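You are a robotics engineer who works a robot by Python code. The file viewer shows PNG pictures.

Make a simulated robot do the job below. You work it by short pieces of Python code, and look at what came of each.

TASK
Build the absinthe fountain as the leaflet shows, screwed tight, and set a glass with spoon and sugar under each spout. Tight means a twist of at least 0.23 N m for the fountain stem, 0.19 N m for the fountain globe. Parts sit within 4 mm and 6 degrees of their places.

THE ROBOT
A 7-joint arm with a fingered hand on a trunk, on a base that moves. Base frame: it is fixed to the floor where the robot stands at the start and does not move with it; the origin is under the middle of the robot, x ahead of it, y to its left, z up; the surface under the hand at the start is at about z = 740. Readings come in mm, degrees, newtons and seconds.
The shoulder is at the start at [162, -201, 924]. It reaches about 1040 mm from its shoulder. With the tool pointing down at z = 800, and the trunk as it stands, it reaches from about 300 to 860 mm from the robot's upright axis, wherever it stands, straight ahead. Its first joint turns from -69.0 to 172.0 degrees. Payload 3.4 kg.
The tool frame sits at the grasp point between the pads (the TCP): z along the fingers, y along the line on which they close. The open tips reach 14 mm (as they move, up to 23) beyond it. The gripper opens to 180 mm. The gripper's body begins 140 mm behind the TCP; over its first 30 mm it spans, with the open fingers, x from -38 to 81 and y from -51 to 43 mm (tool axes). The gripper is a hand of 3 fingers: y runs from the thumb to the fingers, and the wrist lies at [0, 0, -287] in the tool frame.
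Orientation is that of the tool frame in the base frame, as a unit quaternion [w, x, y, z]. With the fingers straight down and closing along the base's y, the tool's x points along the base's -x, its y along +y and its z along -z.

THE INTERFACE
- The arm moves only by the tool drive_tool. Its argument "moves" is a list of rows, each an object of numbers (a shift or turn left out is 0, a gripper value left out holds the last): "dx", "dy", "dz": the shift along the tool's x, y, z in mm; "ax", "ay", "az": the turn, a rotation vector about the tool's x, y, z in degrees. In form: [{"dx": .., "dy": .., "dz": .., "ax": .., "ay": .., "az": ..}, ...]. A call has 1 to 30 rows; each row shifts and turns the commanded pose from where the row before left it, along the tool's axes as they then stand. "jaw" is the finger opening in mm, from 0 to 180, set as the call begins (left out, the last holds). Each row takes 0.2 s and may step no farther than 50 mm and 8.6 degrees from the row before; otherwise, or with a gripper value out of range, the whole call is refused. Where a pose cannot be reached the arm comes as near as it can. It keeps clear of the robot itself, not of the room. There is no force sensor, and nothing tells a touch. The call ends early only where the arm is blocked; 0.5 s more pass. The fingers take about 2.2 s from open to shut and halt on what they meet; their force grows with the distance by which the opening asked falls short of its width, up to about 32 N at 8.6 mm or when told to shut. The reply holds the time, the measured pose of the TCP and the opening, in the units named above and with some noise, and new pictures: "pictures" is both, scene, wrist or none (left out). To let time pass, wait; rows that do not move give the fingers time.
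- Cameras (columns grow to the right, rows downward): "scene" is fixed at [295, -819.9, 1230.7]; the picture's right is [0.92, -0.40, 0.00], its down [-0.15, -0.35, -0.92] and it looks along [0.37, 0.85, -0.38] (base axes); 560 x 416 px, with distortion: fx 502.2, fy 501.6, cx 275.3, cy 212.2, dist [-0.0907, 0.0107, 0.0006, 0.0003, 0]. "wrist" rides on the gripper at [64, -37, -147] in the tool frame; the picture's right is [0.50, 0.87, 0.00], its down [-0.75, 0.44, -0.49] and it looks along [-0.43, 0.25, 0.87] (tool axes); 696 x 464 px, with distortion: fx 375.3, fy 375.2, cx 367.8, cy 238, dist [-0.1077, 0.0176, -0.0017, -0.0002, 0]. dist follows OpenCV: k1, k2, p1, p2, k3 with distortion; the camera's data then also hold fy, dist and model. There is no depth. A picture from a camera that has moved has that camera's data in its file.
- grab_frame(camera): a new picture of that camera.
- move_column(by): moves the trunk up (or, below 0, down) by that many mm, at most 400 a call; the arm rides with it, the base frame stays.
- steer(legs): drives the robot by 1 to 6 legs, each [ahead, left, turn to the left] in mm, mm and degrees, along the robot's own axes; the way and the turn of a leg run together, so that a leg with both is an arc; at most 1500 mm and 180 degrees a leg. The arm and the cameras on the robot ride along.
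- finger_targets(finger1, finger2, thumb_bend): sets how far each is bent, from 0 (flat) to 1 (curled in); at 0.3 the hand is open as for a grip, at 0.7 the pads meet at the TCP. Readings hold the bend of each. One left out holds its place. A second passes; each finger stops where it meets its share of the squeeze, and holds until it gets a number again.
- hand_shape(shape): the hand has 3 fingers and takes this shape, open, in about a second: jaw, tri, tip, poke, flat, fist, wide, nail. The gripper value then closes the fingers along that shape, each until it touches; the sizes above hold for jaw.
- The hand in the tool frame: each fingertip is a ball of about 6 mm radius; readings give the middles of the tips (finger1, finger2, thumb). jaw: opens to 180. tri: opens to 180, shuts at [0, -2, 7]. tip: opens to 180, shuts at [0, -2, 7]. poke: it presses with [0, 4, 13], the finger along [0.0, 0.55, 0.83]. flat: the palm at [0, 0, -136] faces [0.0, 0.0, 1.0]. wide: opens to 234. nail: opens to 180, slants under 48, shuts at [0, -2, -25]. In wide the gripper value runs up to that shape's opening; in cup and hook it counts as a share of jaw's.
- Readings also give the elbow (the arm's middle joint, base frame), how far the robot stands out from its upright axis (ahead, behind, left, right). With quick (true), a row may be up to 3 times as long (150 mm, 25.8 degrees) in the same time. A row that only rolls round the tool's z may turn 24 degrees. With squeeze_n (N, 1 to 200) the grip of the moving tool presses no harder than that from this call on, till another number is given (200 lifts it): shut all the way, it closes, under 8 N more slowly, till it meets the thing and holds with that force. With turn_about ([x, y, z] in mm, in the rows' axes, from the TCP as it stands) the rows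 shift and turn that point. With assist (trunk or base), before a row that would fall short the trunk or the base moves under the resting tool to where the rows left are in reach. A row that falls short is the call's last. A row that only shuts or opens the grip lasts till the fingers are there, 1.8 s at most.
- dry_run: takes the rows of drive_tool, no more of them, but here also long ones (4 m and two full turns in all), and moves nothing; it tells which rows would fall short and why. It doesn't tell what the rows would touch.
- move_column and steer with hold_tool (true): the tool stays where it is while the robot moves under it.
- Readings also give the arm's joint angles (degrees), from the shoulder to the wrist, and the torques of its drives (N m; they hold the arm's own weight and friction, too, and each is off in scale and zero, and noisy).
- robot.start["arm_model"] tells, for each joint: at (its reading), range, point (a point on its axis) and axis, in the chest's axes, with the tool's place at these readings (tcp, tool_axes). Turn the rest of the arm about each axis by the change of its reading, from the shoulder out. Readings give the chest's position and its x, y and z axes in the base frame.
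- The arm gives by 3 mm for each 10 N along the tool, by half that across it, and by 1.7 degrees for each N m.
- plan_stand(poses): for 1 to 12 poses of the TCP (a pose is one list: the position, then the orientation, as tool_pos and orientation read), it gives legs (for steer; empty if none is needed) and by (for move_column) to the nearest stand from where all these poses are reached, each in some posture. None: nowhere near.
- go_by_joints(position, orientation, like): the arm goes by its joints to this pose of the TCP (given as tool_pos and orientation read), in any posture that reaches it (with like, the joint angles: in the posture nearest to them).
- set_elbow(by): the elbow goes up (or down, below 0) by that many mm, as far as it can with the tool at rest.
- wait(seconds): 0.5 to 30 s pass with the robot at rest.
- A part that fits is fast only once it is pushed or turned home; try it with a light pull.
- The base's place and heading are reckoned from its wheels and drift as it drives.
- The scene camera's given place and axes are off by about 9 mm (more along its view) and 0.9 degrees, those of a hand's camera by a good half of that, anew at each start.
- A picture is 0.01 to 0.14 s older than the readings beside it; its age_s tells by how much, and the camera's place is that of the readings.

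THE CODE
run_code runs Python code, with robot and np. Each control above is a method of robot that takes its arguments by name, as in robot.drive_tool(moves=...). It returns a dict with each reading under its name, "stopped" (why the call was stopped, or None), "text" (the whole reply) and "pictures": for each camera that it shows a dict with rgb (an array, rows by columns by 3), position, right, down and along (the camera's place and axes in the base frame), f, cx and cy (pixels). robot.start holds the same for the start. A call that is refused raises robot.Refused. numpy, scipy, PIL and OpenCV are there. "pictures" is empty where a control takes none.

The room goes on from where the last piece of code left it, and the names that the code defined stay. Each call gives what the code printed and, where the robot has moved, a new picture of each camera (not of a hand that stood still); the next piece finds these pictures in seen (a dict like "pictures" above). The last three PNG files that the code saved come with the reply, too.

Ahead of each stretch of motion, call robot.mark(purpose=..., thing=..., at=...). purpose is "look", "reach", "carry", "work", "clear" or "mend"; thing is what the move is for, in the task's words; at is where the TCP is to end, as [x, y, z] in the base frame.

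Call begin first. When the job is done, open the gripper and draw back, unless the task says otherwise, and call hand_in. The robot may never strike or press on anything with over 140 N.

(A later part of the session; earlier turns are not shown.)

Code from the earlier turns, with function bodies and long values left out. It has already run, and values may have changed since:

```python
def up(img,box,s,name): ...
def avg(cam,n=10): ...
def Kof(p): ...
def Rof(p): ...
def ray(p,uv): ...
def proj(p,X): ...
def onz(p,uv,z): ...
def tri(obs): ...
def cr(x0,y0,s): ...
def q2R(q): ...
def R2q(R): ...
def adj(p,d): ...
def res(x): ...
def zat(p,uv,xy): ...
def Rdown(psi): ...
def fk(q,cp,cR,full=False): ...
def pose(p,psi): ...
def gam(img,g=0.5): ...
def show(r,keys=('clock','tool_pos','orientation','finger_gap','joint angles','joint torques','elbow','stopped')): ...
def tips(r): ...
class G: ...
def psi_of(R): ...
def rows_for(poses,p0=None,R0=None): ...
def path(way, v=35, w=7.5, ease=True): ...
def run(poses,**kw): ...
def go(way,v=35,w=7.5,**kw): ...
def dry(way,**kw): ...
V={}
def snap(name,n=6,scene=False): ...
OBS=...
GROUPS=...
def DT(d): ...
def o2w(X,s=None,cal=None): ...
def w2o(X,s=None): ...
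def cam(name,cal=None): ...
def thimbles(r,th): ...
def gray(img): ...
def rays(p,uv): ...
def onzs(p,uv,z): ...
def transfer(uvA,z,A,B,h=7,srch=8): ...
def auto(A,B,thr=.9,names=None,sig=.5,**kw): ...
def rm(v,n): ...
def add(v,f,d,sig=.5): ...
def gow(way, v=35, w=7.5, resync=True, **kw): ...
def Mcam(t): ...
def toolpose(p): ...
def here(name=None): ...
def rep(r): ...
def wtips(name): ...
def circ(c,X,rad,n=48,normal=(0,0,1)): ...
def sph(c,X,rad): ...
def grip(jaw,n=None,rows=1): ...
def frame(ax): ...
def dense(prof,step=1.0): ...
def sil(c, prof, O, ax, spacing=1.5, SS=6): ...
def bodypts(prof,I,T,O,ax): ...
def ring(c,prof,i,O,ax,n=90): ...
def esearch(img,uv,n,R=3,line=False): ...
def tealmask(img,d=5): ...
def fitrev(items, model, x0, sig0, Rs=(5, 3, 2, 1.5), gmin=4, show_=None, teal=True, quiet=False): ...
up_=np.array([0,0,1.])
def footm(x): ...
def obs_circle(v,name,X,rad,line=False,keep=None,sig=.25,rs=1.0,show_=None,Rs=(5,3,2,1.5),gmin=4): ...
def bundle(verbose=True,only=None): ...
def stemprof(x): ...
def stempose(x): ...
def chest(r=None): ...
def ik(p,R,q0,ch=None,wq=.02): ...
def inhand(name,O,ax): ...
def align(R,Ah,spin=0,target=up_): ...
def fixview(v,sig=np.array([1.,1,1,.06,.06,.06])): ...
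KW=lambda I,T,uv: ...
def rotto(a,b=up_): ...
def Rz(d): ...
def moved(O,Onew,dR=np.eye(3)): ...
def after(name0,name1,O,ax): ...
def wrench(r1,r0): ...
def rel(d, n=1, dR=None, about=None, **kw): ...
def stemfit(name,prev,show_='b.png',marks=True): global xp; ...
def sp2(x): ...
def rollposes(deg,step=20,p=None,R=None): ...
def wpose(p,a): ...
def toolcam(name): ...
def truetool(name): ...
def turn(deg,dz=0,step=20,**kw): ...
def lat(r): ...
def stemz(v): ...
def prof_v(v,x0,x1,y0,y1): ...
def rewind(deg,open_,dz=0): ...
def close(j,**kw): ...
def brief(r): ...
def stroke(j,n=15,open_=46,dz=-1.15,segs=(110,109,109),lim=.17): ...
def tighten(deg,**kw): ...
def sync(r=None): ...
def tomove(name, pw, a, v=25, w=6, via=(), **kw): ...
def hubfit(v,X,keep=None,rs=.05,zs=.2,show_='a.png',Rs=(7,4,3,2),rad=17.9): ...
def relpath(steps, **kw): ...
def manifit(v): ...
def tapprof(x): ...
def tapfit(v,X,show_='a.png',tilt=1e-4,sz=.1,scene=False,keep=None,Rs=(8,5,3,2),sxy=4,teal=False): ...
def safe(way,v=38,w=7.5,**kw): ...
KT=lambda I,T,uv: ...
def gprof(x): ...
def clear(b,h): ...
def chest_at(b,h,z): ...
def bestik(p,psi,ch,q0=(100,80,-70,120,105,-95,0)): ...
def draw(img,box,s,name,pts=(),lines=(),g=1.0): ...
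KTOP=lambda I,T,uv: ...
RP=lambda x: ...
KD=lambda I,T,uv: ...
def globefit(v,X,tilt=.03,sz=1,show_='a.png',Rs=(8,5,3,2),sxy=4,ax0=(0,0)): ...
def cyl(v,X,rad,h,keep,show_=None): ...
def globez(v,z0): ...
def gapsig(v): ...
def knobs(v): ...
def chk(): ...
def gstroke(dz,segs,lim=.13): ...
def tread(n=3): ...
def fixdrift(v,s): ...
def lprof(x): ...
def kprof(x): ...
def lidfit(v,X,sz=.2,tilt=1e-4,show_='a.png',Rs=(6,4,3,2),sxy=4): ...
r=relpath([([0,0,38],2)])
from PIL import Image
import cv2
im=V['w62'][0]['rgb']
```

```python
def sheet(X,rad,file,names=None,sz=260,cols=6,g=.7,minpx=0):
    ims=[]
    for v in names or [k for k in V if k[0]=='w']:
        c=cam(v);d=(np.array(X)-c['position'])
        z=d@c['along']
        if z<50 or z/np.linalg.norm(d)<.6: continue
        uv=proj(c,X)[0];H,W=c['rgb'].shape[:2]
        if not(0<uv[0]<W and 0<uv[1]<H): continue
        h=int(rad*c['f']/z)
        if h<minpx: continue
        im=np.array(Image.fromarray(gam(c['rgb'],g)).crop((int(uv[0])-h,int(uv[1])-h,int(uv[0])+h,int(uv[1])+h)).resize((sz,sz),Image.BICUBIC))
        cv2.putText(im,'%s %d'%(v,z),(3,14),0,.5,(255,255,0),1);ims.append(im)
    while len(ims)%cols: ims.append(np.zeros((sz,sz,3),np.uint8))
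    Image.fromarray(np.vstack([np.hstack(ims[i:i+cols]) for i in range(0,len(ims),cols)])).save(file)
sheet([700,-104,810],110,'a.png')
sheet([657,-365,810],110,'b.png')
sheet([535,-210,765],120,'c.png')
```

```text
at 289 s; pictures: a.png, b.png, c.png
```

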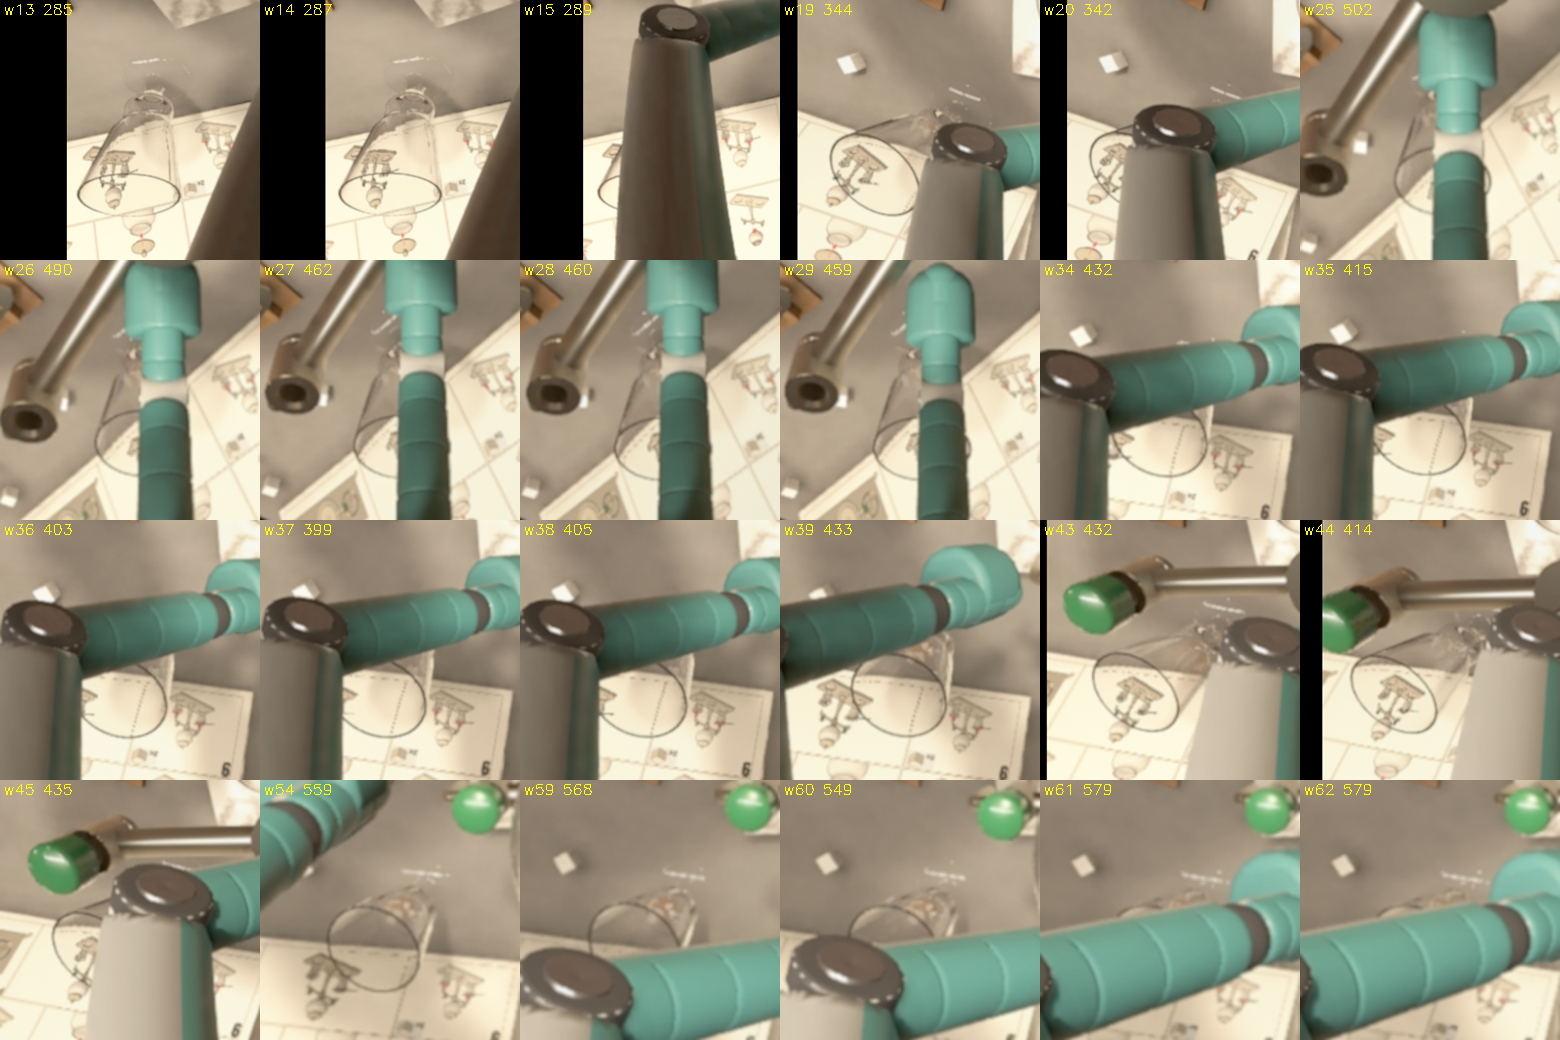

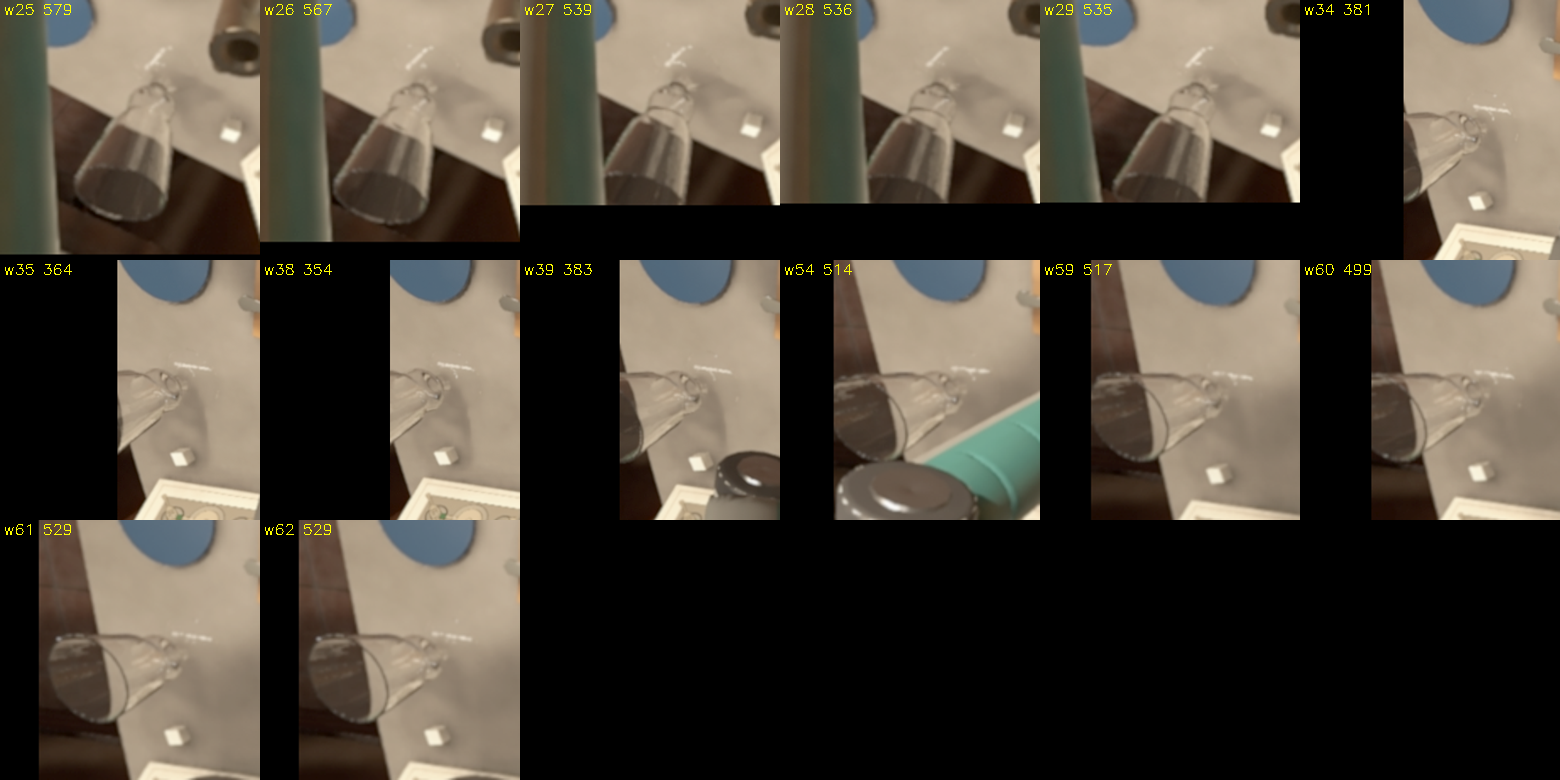

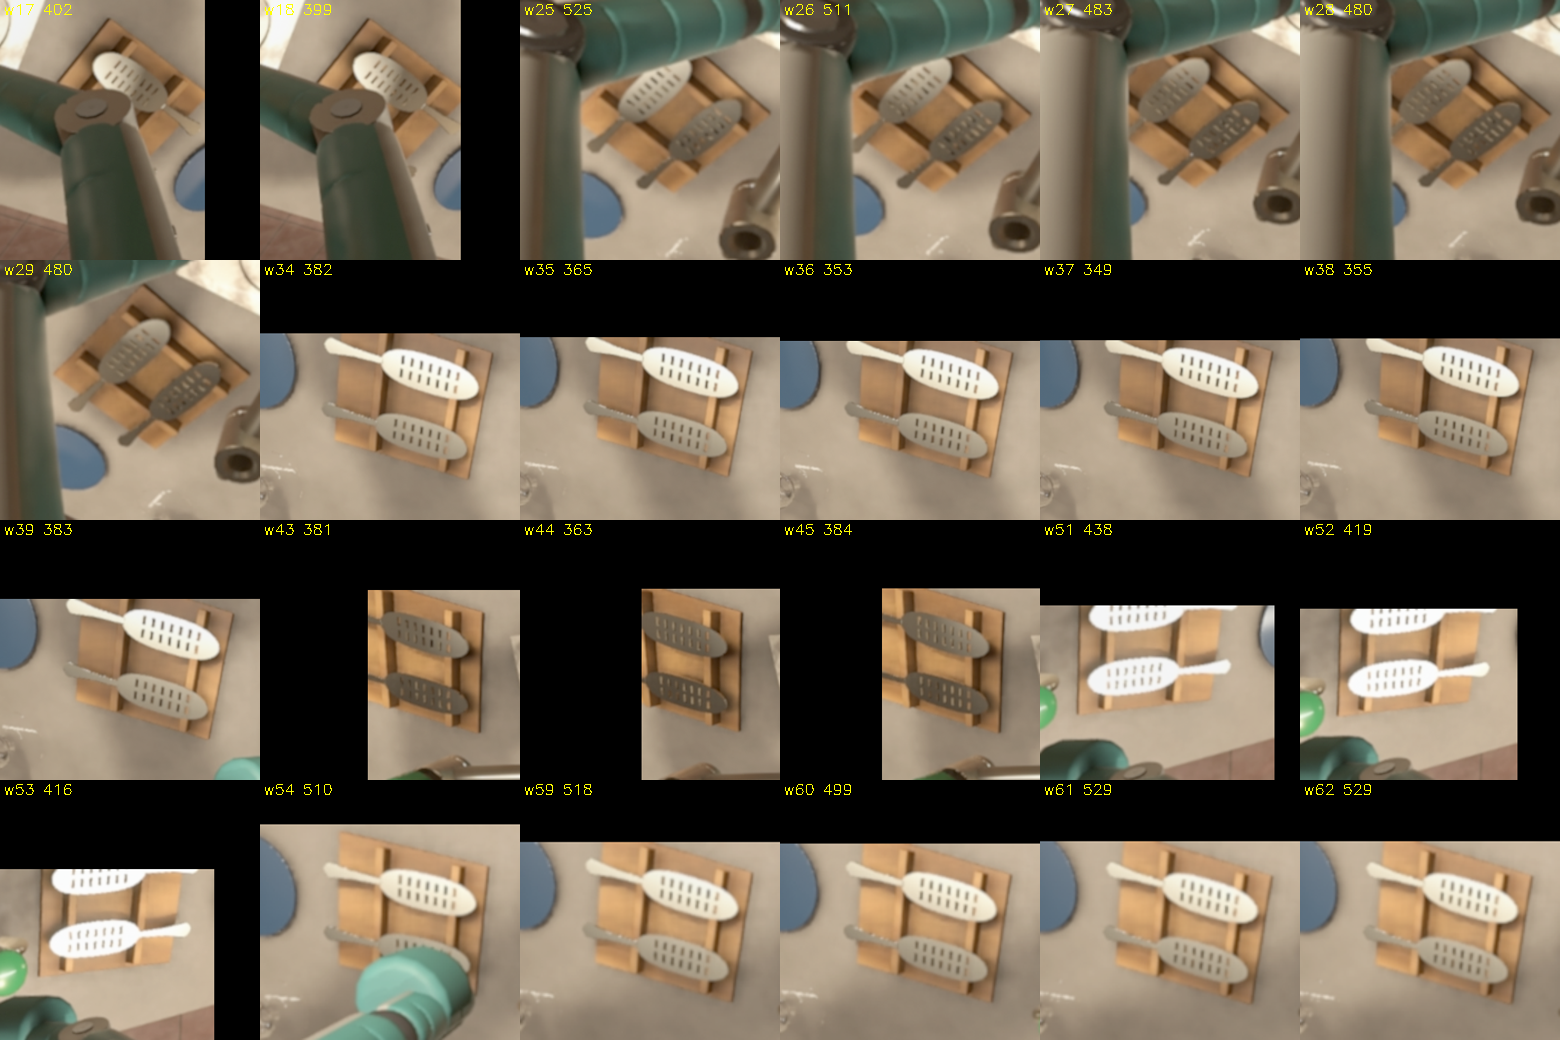

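```python
f=cr(0,0,2.5)
sc=cam('s_w62')
def sheetuv(v,X,rad,sz=260):
    c=cam(v);d=(np.array(X)-c['position']);z=d@c['along'];uv=proj(c,X)[0];h=int(rad*c['f']/z)
    return cr(int(uv[0])-h,int(uv[1])-h,sz/(2*h))
g1=tri([(sc,f(812,536)),(cam('w13'),sheetuv('w13',[700,-104,810],110)(129,193)),(cam('w54'),sheetuv('w54',[700,-104,810],110)(374-260,948-780))]);print(g1)
g2=tri([(sc,f(985,732)),(cam('w62'),sheetuv('w62',[657,-365,810],110)(349-260,677-520)),(cam('w25'),sheetuv('w25',[657,-365,810],110)(121,194))]);print(g2)
mod=lambda x:([(0,x[3]),(1,x[3])],x[:3],up_)
x1=fitrev([(v,(0,),None) for v in ['s_w62','w13','w19','w39','w43','w54']],mod,[*g1[0],40],np.array([8,8,8,5]),show_='a.png',gmin=2)
x2=fitrev([(v,(0,),None) for v in ['s_w62','w25','w54','w62']],mod,[*g2[0],40],np.array([8,8,8,5]),show_='b.png',gmin=2)
draw(V['s_w62'][0]['rgb'],(290,195,470,400),6,'c.png',g=.8)
```

```text
(array([703.44, -94.59, 871.66]), [0.3, 0.3, 0.4])
(array([ 664.82, -357.43,  871.07]), [1.0, 0.4, 0.7])
fit [704.35 -93.55 874.38  35.73] +- [0.14 0.09 0.12 0.05] rms px 0.72 [70, 90, 90, 76, 90, 90]
fit [ 665.76 -359.86  872.82   37.86] +- [0.21 0.16 0.14 0.12] rms px 0.72 [79, 81, 61, 80]
at 289 s; pictures: a.png, b.png, c.png
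```

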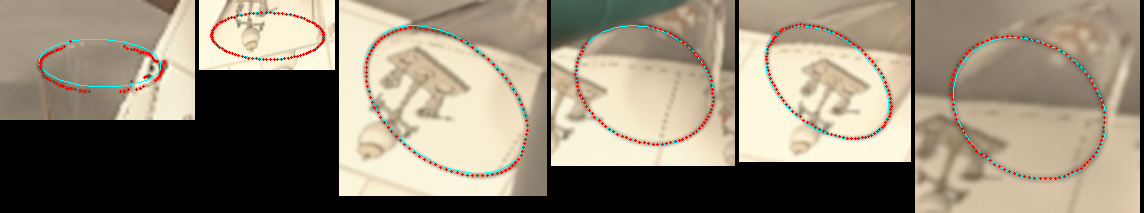

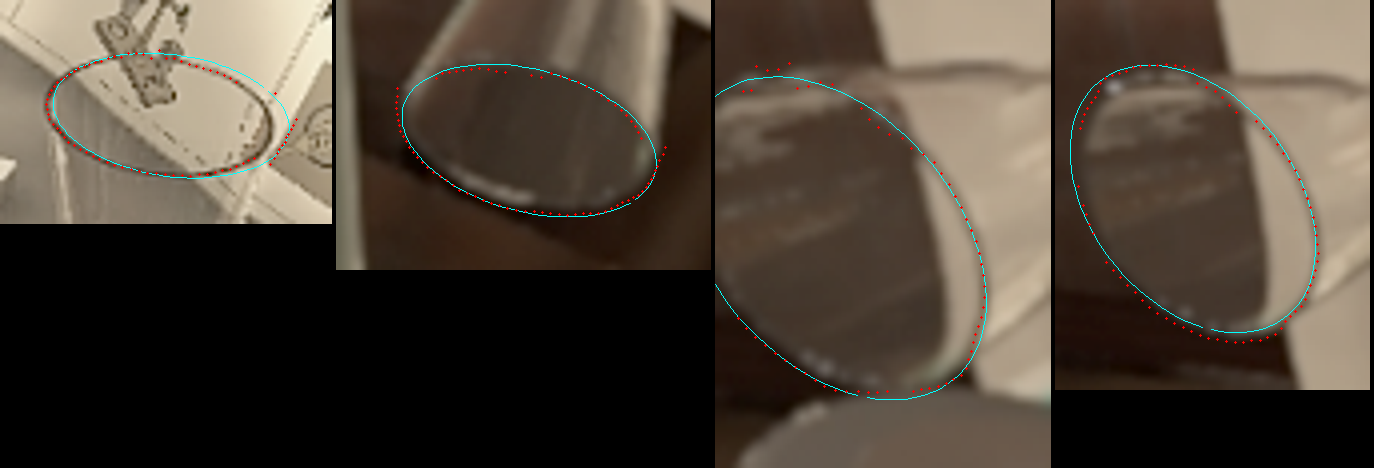

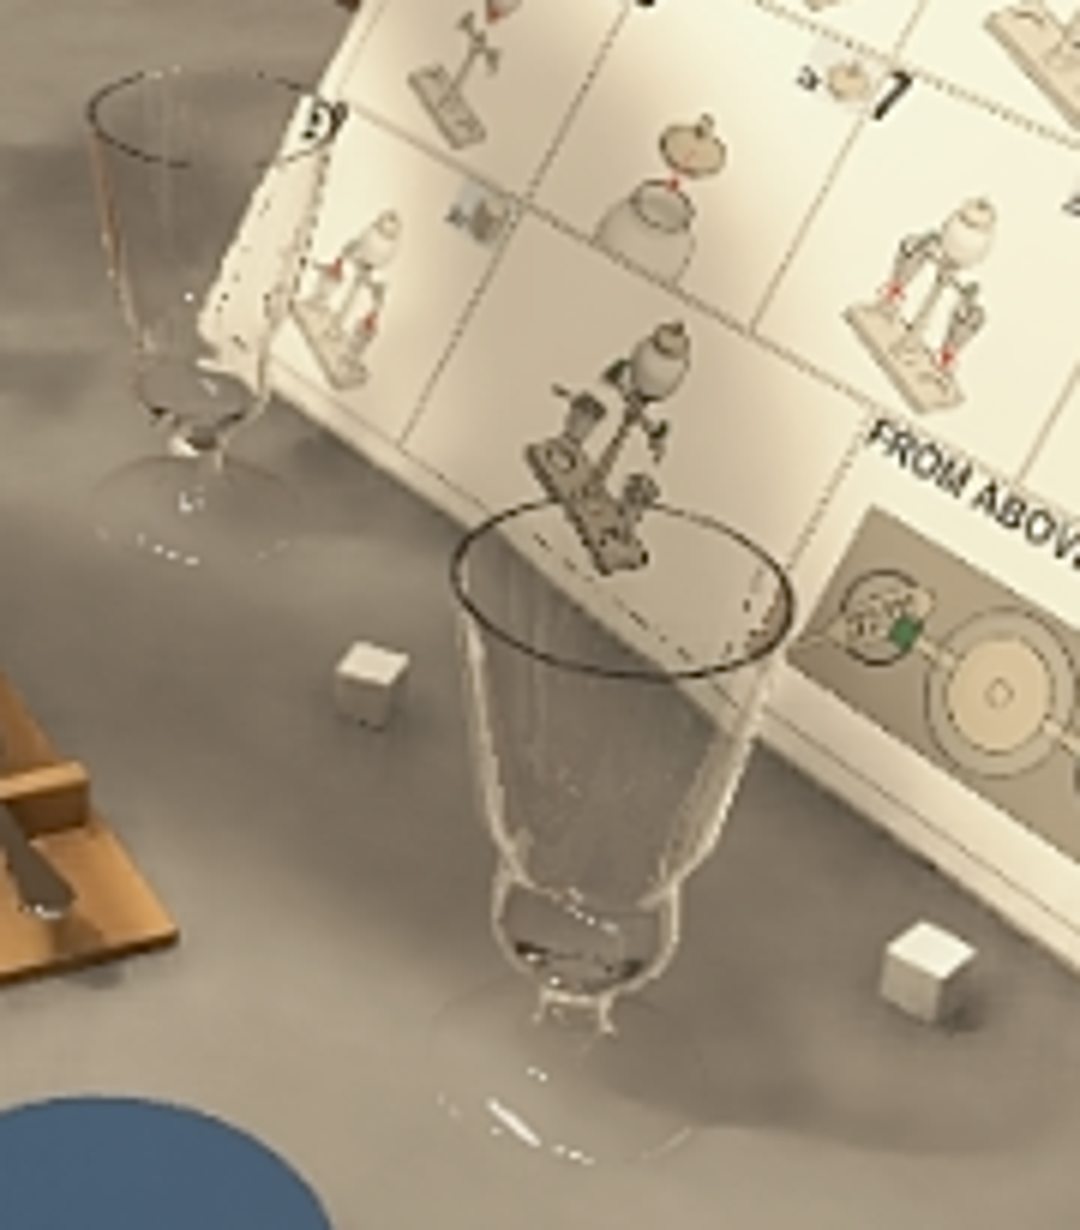

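```python
print(G.cal['s'],G.cal['w'],G.cal['drift'])
print([(o[0],o[1]) for o in OBS if o[0][0]=='s'])
from collections import Counter
print(Counter(o[0] for o in OBS))
print({k:np.round(v,2) for k,v in G.cal['view'].items()})
```

```text
[ 2.4   1.7  14.16 -0.71 -0.51 -0.06] [-3.16  1.85  4.1   0.52 -0.52 -0.  ] {0: array([0., 0., 0.]), 1: array([ 0.09, -0.46,  0.43]), 2: array([ 0.9 , -0.54,  0.38]), 3: array([-1.8 , -1.74,  0.38]), 4: array([ 0.66, -1.81,  0.46])}
[('s0', 'marb_nl'), ('s0', 'marb_fl'), ('s0', 'marb_nr'), ('s0', 'tray_nr'), ('s0', 'tray_fr'), ('s0', 'tray_fl'), ('s0', 'tapA'), ('s0', 'tapB'), ('s0', 'lidknob'), ('s0', 'stud'), ('s0', 'tablecorner'), ('s0', 'pin1'), ('s0', 'pin2'), ('s0', 'valveR'), ('s0', 'valveL'), ('s0', 'cup2'), ('s0', 'stemtop'), ('s0', 'collar'), ('s0', 'marb_fr'), ('s0', 'hubtop'), ('s0', 'foot')]
Counter({'s0': 21, 'w0': 20, 'w1': 20, 'w2': 19, 'w3': 19, 'w7': 8, 'w20': 7, 'w21': 7, 'w6': 5, 'w8': 5, 'w9': 5, 'w30': 5, 'w54': 5, 'w51': 4, 'w59': 4, 'w15': 3, 'w34': 3, 'w43': 3, 'w45': 3, 'w39': 3, 'w55': 3, 'w16': 2, 'w25': 2, 'w29': 2, 'w50': 2, 'w4': 1})
{'w0': array([-0.66,  0.62,  0.67, -0.05, -0.03,  0.01]), 'w1': array([ 0.13, -0.06, -0.21, -0.01,  0.03, -0.  ]), 'w15': array([ 0.28, -0.49, -0.41,  0.02,  0.01, -0.  ]), 'w16': array([ 0.14, -0.21, -0.1 ,  0.01,  0.  ,  0.01]), 'w2': array([-0.69, -0.07, -0.16,  0.03, -0.01, -0.01]), 'w20': array([-0.7 , -0.47,  0.17,  0.01, -0.  , -0.03]), 'w21': array([ 1.22, -0.42, -0.37,  0.02, -0.  ,  0.  ]), 'w3': array([ 1.06, -0.62,  0.8 ,  0.  ,  0.02, -0.02]), 'w4': array([-0.23,  0.65, -0.02, -0.02, -0.01,  0.01]), 'w6': array([-0.4 ,  0.04, -0.09, -0.  , -0.02,  0.02]), 'w7': array([ 0.55, -0.22, -0.54,  0.01,  0.02, -0.03]), 'w8': array([-0.6 , -0.19, -0.34,  0.  , -0.04,  0.04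]), 'w9': array([ 0.57,  0.26,  0.57, -0.  ,  0.02,  0.01]), 'w25': array([ 1.28,  0.44,  0.55, -0.02,  0.02,  0.01]), 'w29': array([ 0.48,  0.01,  0.45, -0.  ,  0.01,  0.01]), 'w30': array([-0.51, -1.43,  0.36,  0.03, -0.01,  0.01]), 'w34': array([ 0.12,  0.39,  1.03, -0.02, -0.01,  0.01]), 'w43': array([ 0.31,  1.24,  1.14, -0.03,  0.01,  0.  ]), 'w45': array([-0.17,  0.65,  0.69, -0.02, -0.  , -0.  ]), 'w39': array([-1.31,  0.05,  1.15, -0.01, -0.03, -0.01]), 'w51': array([-0.55, -0.64, -0.93, -0.05,  0.01, -0.17]), 'w54': array([-0.  ,  0.46, -1.01, -0.01,  0.01,  0.  ]), 'w59': array([ 0.81,  0.04, -0.12,  0.01,  0.01,  0.05])}
at 289 s; pictures: none, as the robot has not moved
```

```python
V['s62']=V['s_w62']
for v in ['s62','w13','w19','w39','w43','w54']:
    obs_circle(v,'rim1',[704,-94,874],36,line=True,gmin=2,rs=.3,sig=.3,Rs=(4,2.5,1.5),show_='a.png' if v=='s62' else None)
p=onz(sc,cr(290,195,6)(624,588),874);print(p)
obs_circle('s62','rim2',p,36,line=True,gmin=2,rs=.3,sig=.3,Rs=(3,2,1.5),show_='b.png')
sheet([695,-214,746],22,'c.png',names=['s62','w19','w20','w34','w35','w54','w59','w62','w25'],sz=330,cols=5,g=1)
```

```text
s62 rim1 [701.43 -99.73  35.73]
w13 rim1 [705.29 -94.04  35.89]
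w19 rim1 [705.81 -93.23  35.95]
w39 rim1 [704.01 -93.77  35.8 ]
w43 rim1 [703.89 -92.69  35.79]
w54 rim1 [704.34 -94.51  35.93]
[ 660.16 -361.98  874.  ]
s62 rim2 [ 660.53 -360.39   35.72]
at 289 s; pictures: a.png, b.png, c.png
```

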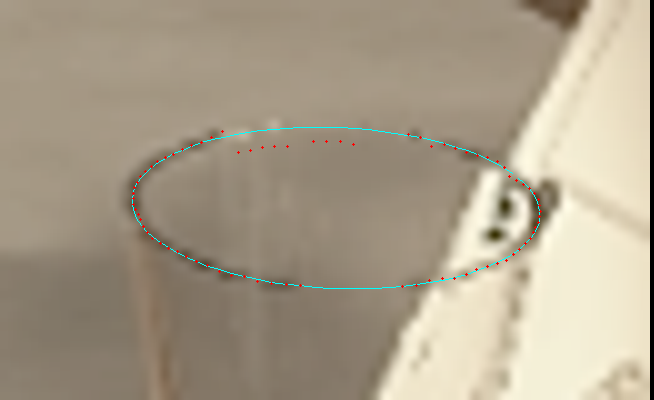

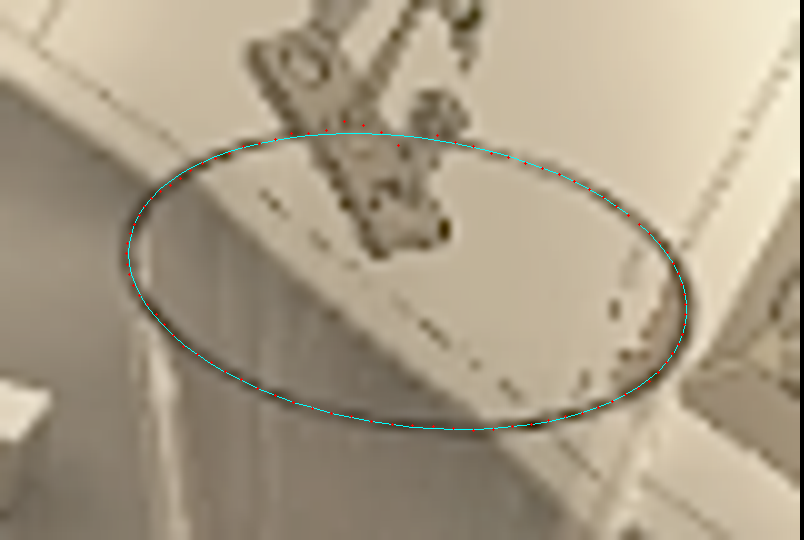

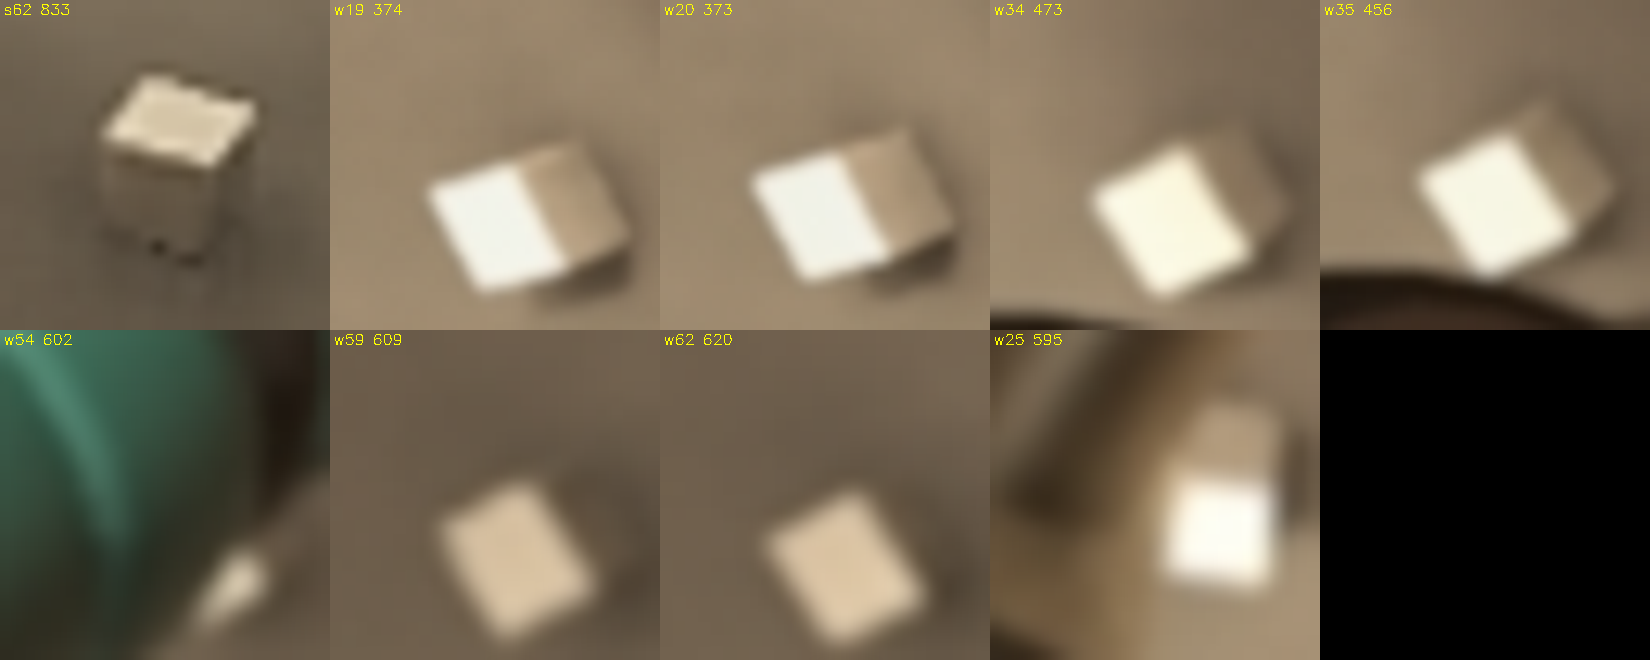

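```python
def sh(v,X,rad,sz,ox=0,oy=0):
    f=sheetuv(v,X,rad,sz);return lambda u,w:f(u-ox,w-oy)
X=[695,-214,746]
add('s62',sh('s62',X,22,330),{'sug1':(181,119)})
add('w19',sh('w19',X,22,330,330),{'sug1':(497,228)})
add('w20',sh('w20',X,22,330,660),{'sug1':(820,218)})
add('w34',sh('w34',X,22,330,990),{'sug1':(1172,223)})
add('w59',sh('w59',X,22,330,330,330),{'sug1':(517,559)})
add('w25',sh('w25',X,22,330,990,330),{'sug1':(1220,533)})
sheet([754,-379,746],22,'a.png',names=['s62','w25','w26','w34','w35','w39','w59','w62'],sz=330,cols=4,g=1)
sheet([535,-210,765],110,'b.png',names=['s62','w34','w29','w51','w53','w62'],sz=560,cols=3,g=.9)
```

```text
at 289 s; pictures: a.png, b.png
```

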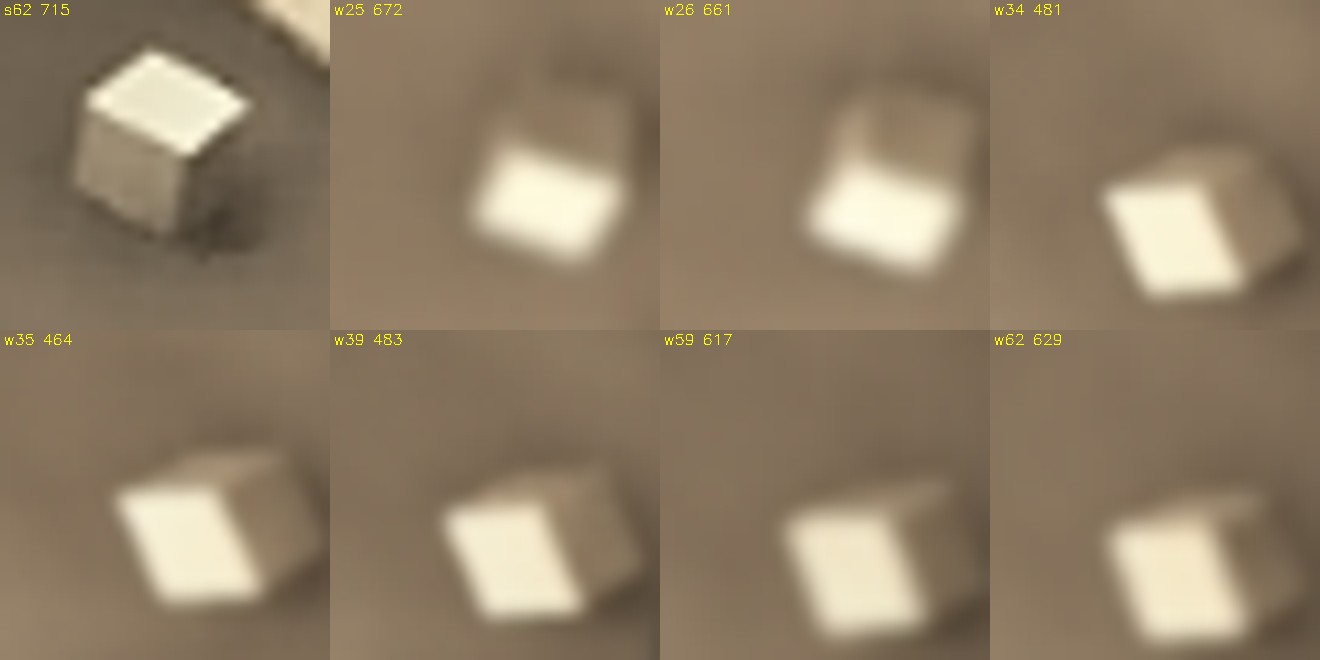

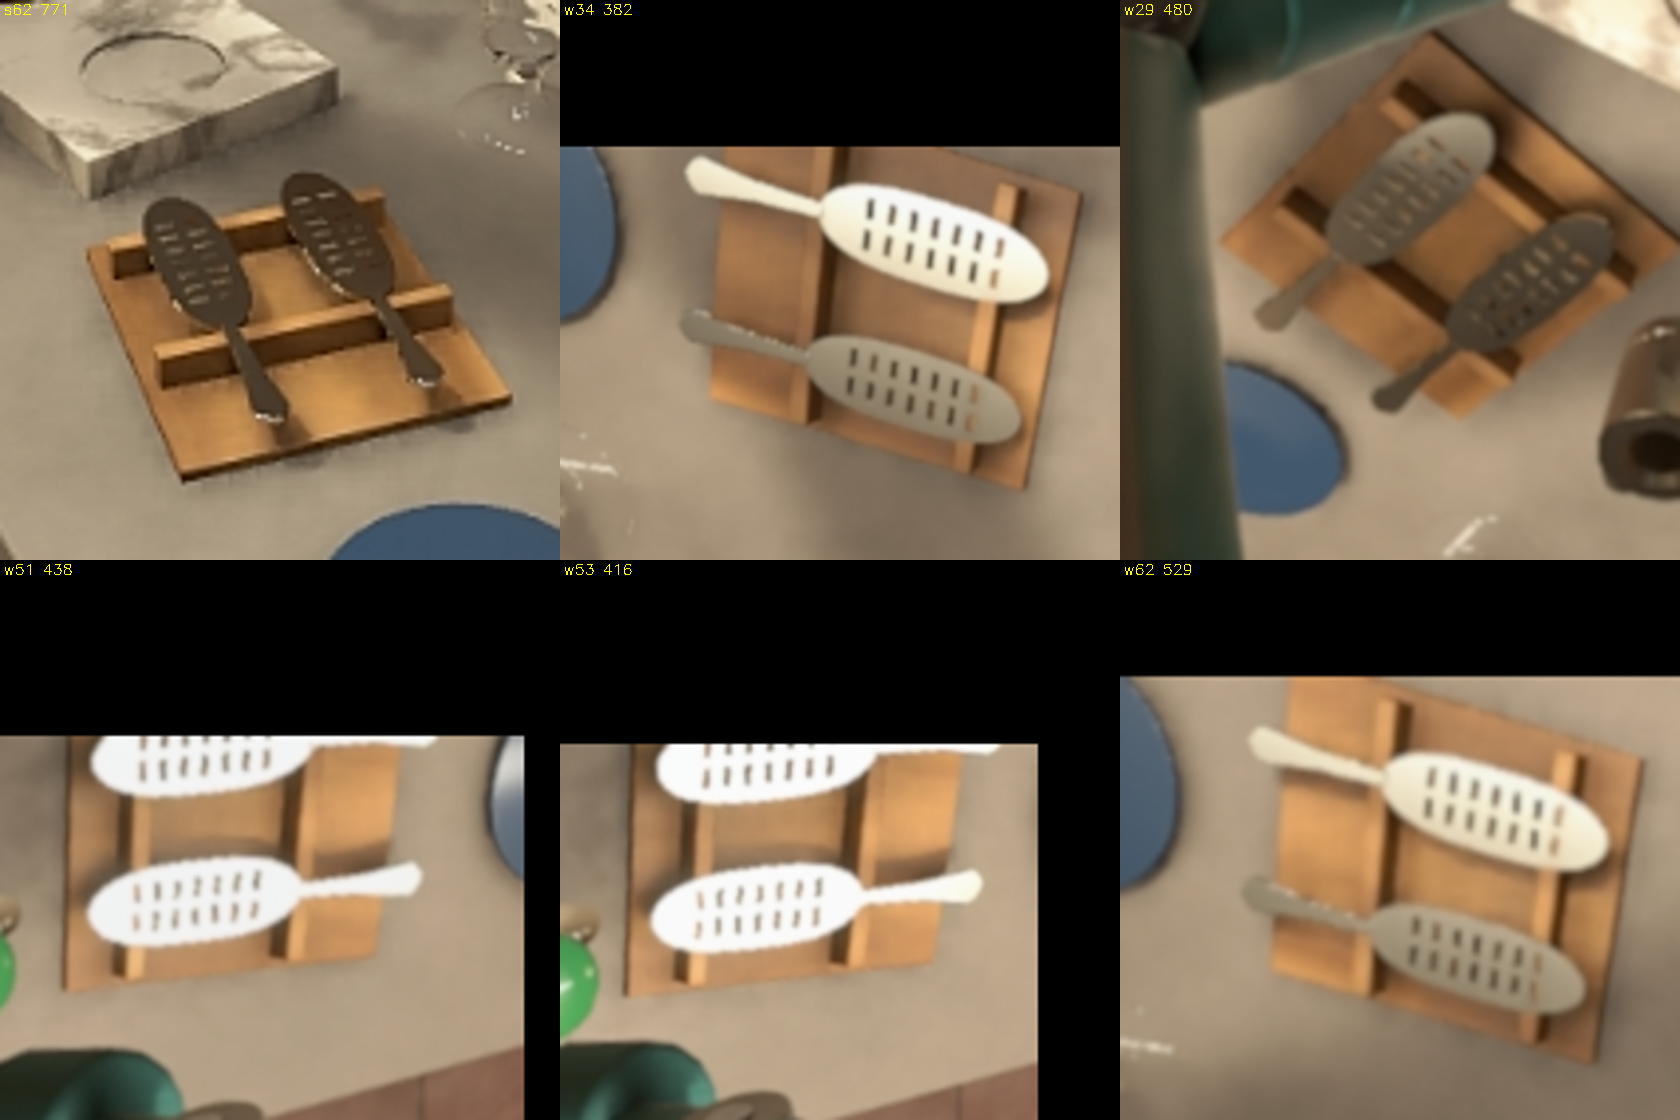

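```python
X=[754,-379,746]
add('s62',sh('s62',X,22,330),{'sug2':(168,102)})
add('w25',sh('w25',X,22,330,330),{'sug2':(548,206)})
add('w34',sh('w34',X,22,330,990),{'sug2':(1174,240)})
add('w39',sh('w39',X,22,330,330,330),{'sug2':(513,562)})
add('w59',sh('w59',X,22,330,660,330),{'sug2':(856,573)})
X=[535,-210,765]
add('s62',sh('s62',X,110,560),{'rack_a':(87,249),'rack_b':(183,474),'rack_c':(511,396)},.6)
add('w34',sh('w34',X,110,560,560),{'rack_a':(1082,191),'rack_c':(711,397),'rack_d':(1024,489)},.6)
add('w29',sh('w29',X,110,560,1120),{'rack_a':(1431,33),'rack_b':(1222,241),'rack_c':(1461,419)},.6)
add('w51',sh('w51',X,110,560,0,560),{'rack_a':(65,990),'rack_b':(375,955)},.6)
add('w62',sh('w62',X,110,560,1120,560),{'rack_a':(1642,759),'rack_c':(1272,968),'rack_d':(1594,1062)},.6)
add('s62',sh('s62',X,110,560),{'sp1t':(163,198),'sp1e':(274,422),'sp2t':(299,173),'sp2e':(429,384)},.9)
add('w34',sh('w34',X,110,560,560),{'sp1t':(1048,276),'sp1e':(686,174),'sp2t':(1021,421),'sp2e':(680,324)},.9)
add('w29',sh('w29',X,110,560,1120),{'sp1t':(1486,122),'sp1e':(1262,326),'sp2t':(1608,222),'sp2e':(1378,408)},.9)
add('w51',sh('w51',X,110,560,0,560),{'sp1t':(88,914),'sp1e':(422,877)},.9)
add('w62',sh('w62',X,110,560,1120,560),{'sp1t':(1607,843),'sp1e':(1249,741),'sp2t':(1585,992),'sp2e':(1243,891)},.9)
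auto('w59','w62',names=['marb_nl','marb_nr','cup1','cup2','pin1','pin2'])
GROUPS.append(['rim1','rim2']);GROUPS.append(['sug1','sug2']);GROUPS.append(['rack_a','rack_b','rack_c','rack_d']);GROUPS.append(['sp1t','sp2t']);GROUPS.append(['sp1e','sp2e'])
G.L['rim2']=np.array([661,-360,874.])
import copy
cal_old=copy.deepcopy(G.cal);L_old=copy.deepcopy(G.L)
bundle(False,only=['rim1','rim2','sug1','sug2','rack_a','rack_b','rack_c','rack_d','sp1t','sp1e','sp2t','sp2e','recL','recR','foot','marb_nl','marb_nr','marb_fl','marb_fr'])
```

```text
marb_nr [252.87  38.45] d [-0.1   1.04] 0.98 
marb_nl [491.24  39.49] d [-0.59  0.82] 0.98 
cost 129.8 n 819 scene [ 1.85 -0.91 15.03 -0.8  -0.49 -0.08] 
wrist [-3.02  1.75  4.63  0.48 -0.55  0.05] +- [0.26 0.33 0.65 0.05 0.05 0.06] 
drift {0: array([0., 0., 0.]), 1: array([-0.19, -0.47,  0.42]), 2: array([ 0.94, -0.27,  0.38]), 3: array([-1.8 , -1.74,  0.38]), 4: array([-0.73, -0.56,  0.4 ])}
  rim1 [704.47 -93.64 872.92] +- [0.86 0.87 0.86]
  rim2 [ 663.19 -356.08  872.92] +- [1.44 1.56 0.96]
  sug1 [ 697.96 -208.72  753.23] +- [1.03 1.01 1.02]
  sug2 [ 757.83 -371.75  753.21] +- [1.28 1.21 1.02]
  rack_a [ 480.39 -121.57  742.44] +- [0.86 0.89 1.03]
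  rack_b [ 471.36 -270.93  742.41] +- [1.07 1.15 1.02]
  rack_c [ 600.29 -279.21  742.47] +- [1.09 1.09 1.02]
  rack_d [ 608.94 -129.39  742.44] +- [1.04 1.04 1.06]
  sp1t [ 514.46 -125.34  761.17] +- [0.95 1.03 1.29]
  sp1e [ 505.73 -278.34  761.1 ] +- [1.13 1.19 1.2 ]
  sp2t [ 574.87 -129.08  761.15] +- [1.05 1.09 1.29]
  sp2e [ 565.8  -281.36  761.12] +- [1.23 1.26 1.2 ]
  recL [488.24 221.93 758.68] +- [0.59 0.67 0.76]
  recR [547.9  -10.27 758.68] +- [0.67 0.74 0.78]
  foot [517.92 105.61 760.8 ] +- [0.59 0.68 0.77]
  marb_nl [406.56 257.84 758.77] +- [0.62 0.7  0.78]
  marb_nr [494.29 -81.71 758.87] +- [0.79 0.82 0.79]
  marb_fl [541.37 292.38 759.  ] +- [0.62 0.71 0.77]
  marb_fr [627.81 -46.57 759.17] +- [0.85 0.91 0.82]
big: [('s0', 'marb_fl', [-1.0, 0.3]), ('w0', 'marb_nl', [-0.2, 1.1]), ('w0', 'pin1', [-0.8, 1.7]), ('w3', 'tray_fl', [-1.8, 0.3]), ('w21', 'marb_fl', [-1.4, 0.7]), ('w51', 'pin1', [-1.2, 1.4]), ('w54', 'pin1', [1.3, -0.0]), ('w55', 'tray_fl', [-1.2, -1.6]), ('s62', 'sp1e', [1.1, -0.4]), ('s62', 'sp2e', [1.1, -0.2]), ('s0', 'tip2', [0.6, 1.0])]
at 289 s; pictures: none, as the robot has not moved
```

```python
def rect(v,O,ex,ey,xr,yr,s=4,g=.8,grid=10,img=None):
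    c=cam(v);xs=np.arange(xr[0],xr[1],1/s);ys=np.arange(yr[1],yr[0],-1/s);Xg,Yg=np.meshgrid(xs,ys)
    P=np.array(O,float)+Xg.reshape(-1,1)*np.array(ex,float)+Yg.reshape(-1,1)*np.array(ey,float);uv=proj(c,P).astype(np.float32)
    im=cv2.remap(gam(c['rgb'] if img is None else img,g),uv[:,0].reshape(Xg.shape),uv[:,1].reshape(Xg.shape),cv2.INTER_CUBIC)
    if grid:
        for x in range(int(np.ceil(xr[0]/grid))*grid,xr[1],grid):
            for y in range(int(np.ceil(yr[0]/grid))*grid,yr[1],grid):
                cv2.circle(im,(int((x-xr[0])*s),int((yr[1]-y)*s)),2 if x==0 or y==0 else 1,(0,255,255) if x%50 and y%50 else (255,0,255),-1)
    return im
def hcat(ims,file):
    Hh=max(i.shape[0] for i in ims);Image.fromarray(np.hstack([np.pad(i,((0,Hh-i.shape[0]),(0,4),(0,0))) for i in ims])).save(file)
def sideview(v,O,**kw):
    c=cam(v);d=np.array(O)-c['position'];ex=np.array([d[1],-d[0],0]);ex/=np.linalg.norm(ex);return rect(v,O,ex,[0,0,1],**kw)
O2=np.r_[G.L['rim2'][:2],737.5];O1=np.r_[G.L['rim1'][:2],737.5]
hcat([sideview('s62',O2,xr=(-50,50),yr=(-25,160),s=5),sideview('s62',O1,xr=(-50,50),yr=(-25,160),s=5),sideview('w13',O1,xr=(-50,50),yr=(-25,160),s=5)],'a.png')
ims=[]
for v,k in [('w34','sp1'),('w51','sp1'),('w34','sp2')]:
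    t,e=G.L[k+'t'],G.L[k+'e'];ex=(e-t)/np.linalg.norm(e-t);ey=np.cross([0,0,1],ex)
    ims.append(rect(v,t,ex,ey,(-15,170),(-30,30),s=7))
Image.fromarray(np.vstack(ims)).save('b.png')
# all scene pictures averaged for the leaflet
S=np.median([V[k][0]['rgb'] for k in V if k.startswith('s_w')][-40:],0).astype(np.uint8)
draw(S,(410,268,510,360),14,'c.png')
```

```text
at 289 s; pictures: a.png, b.png, c.png
```

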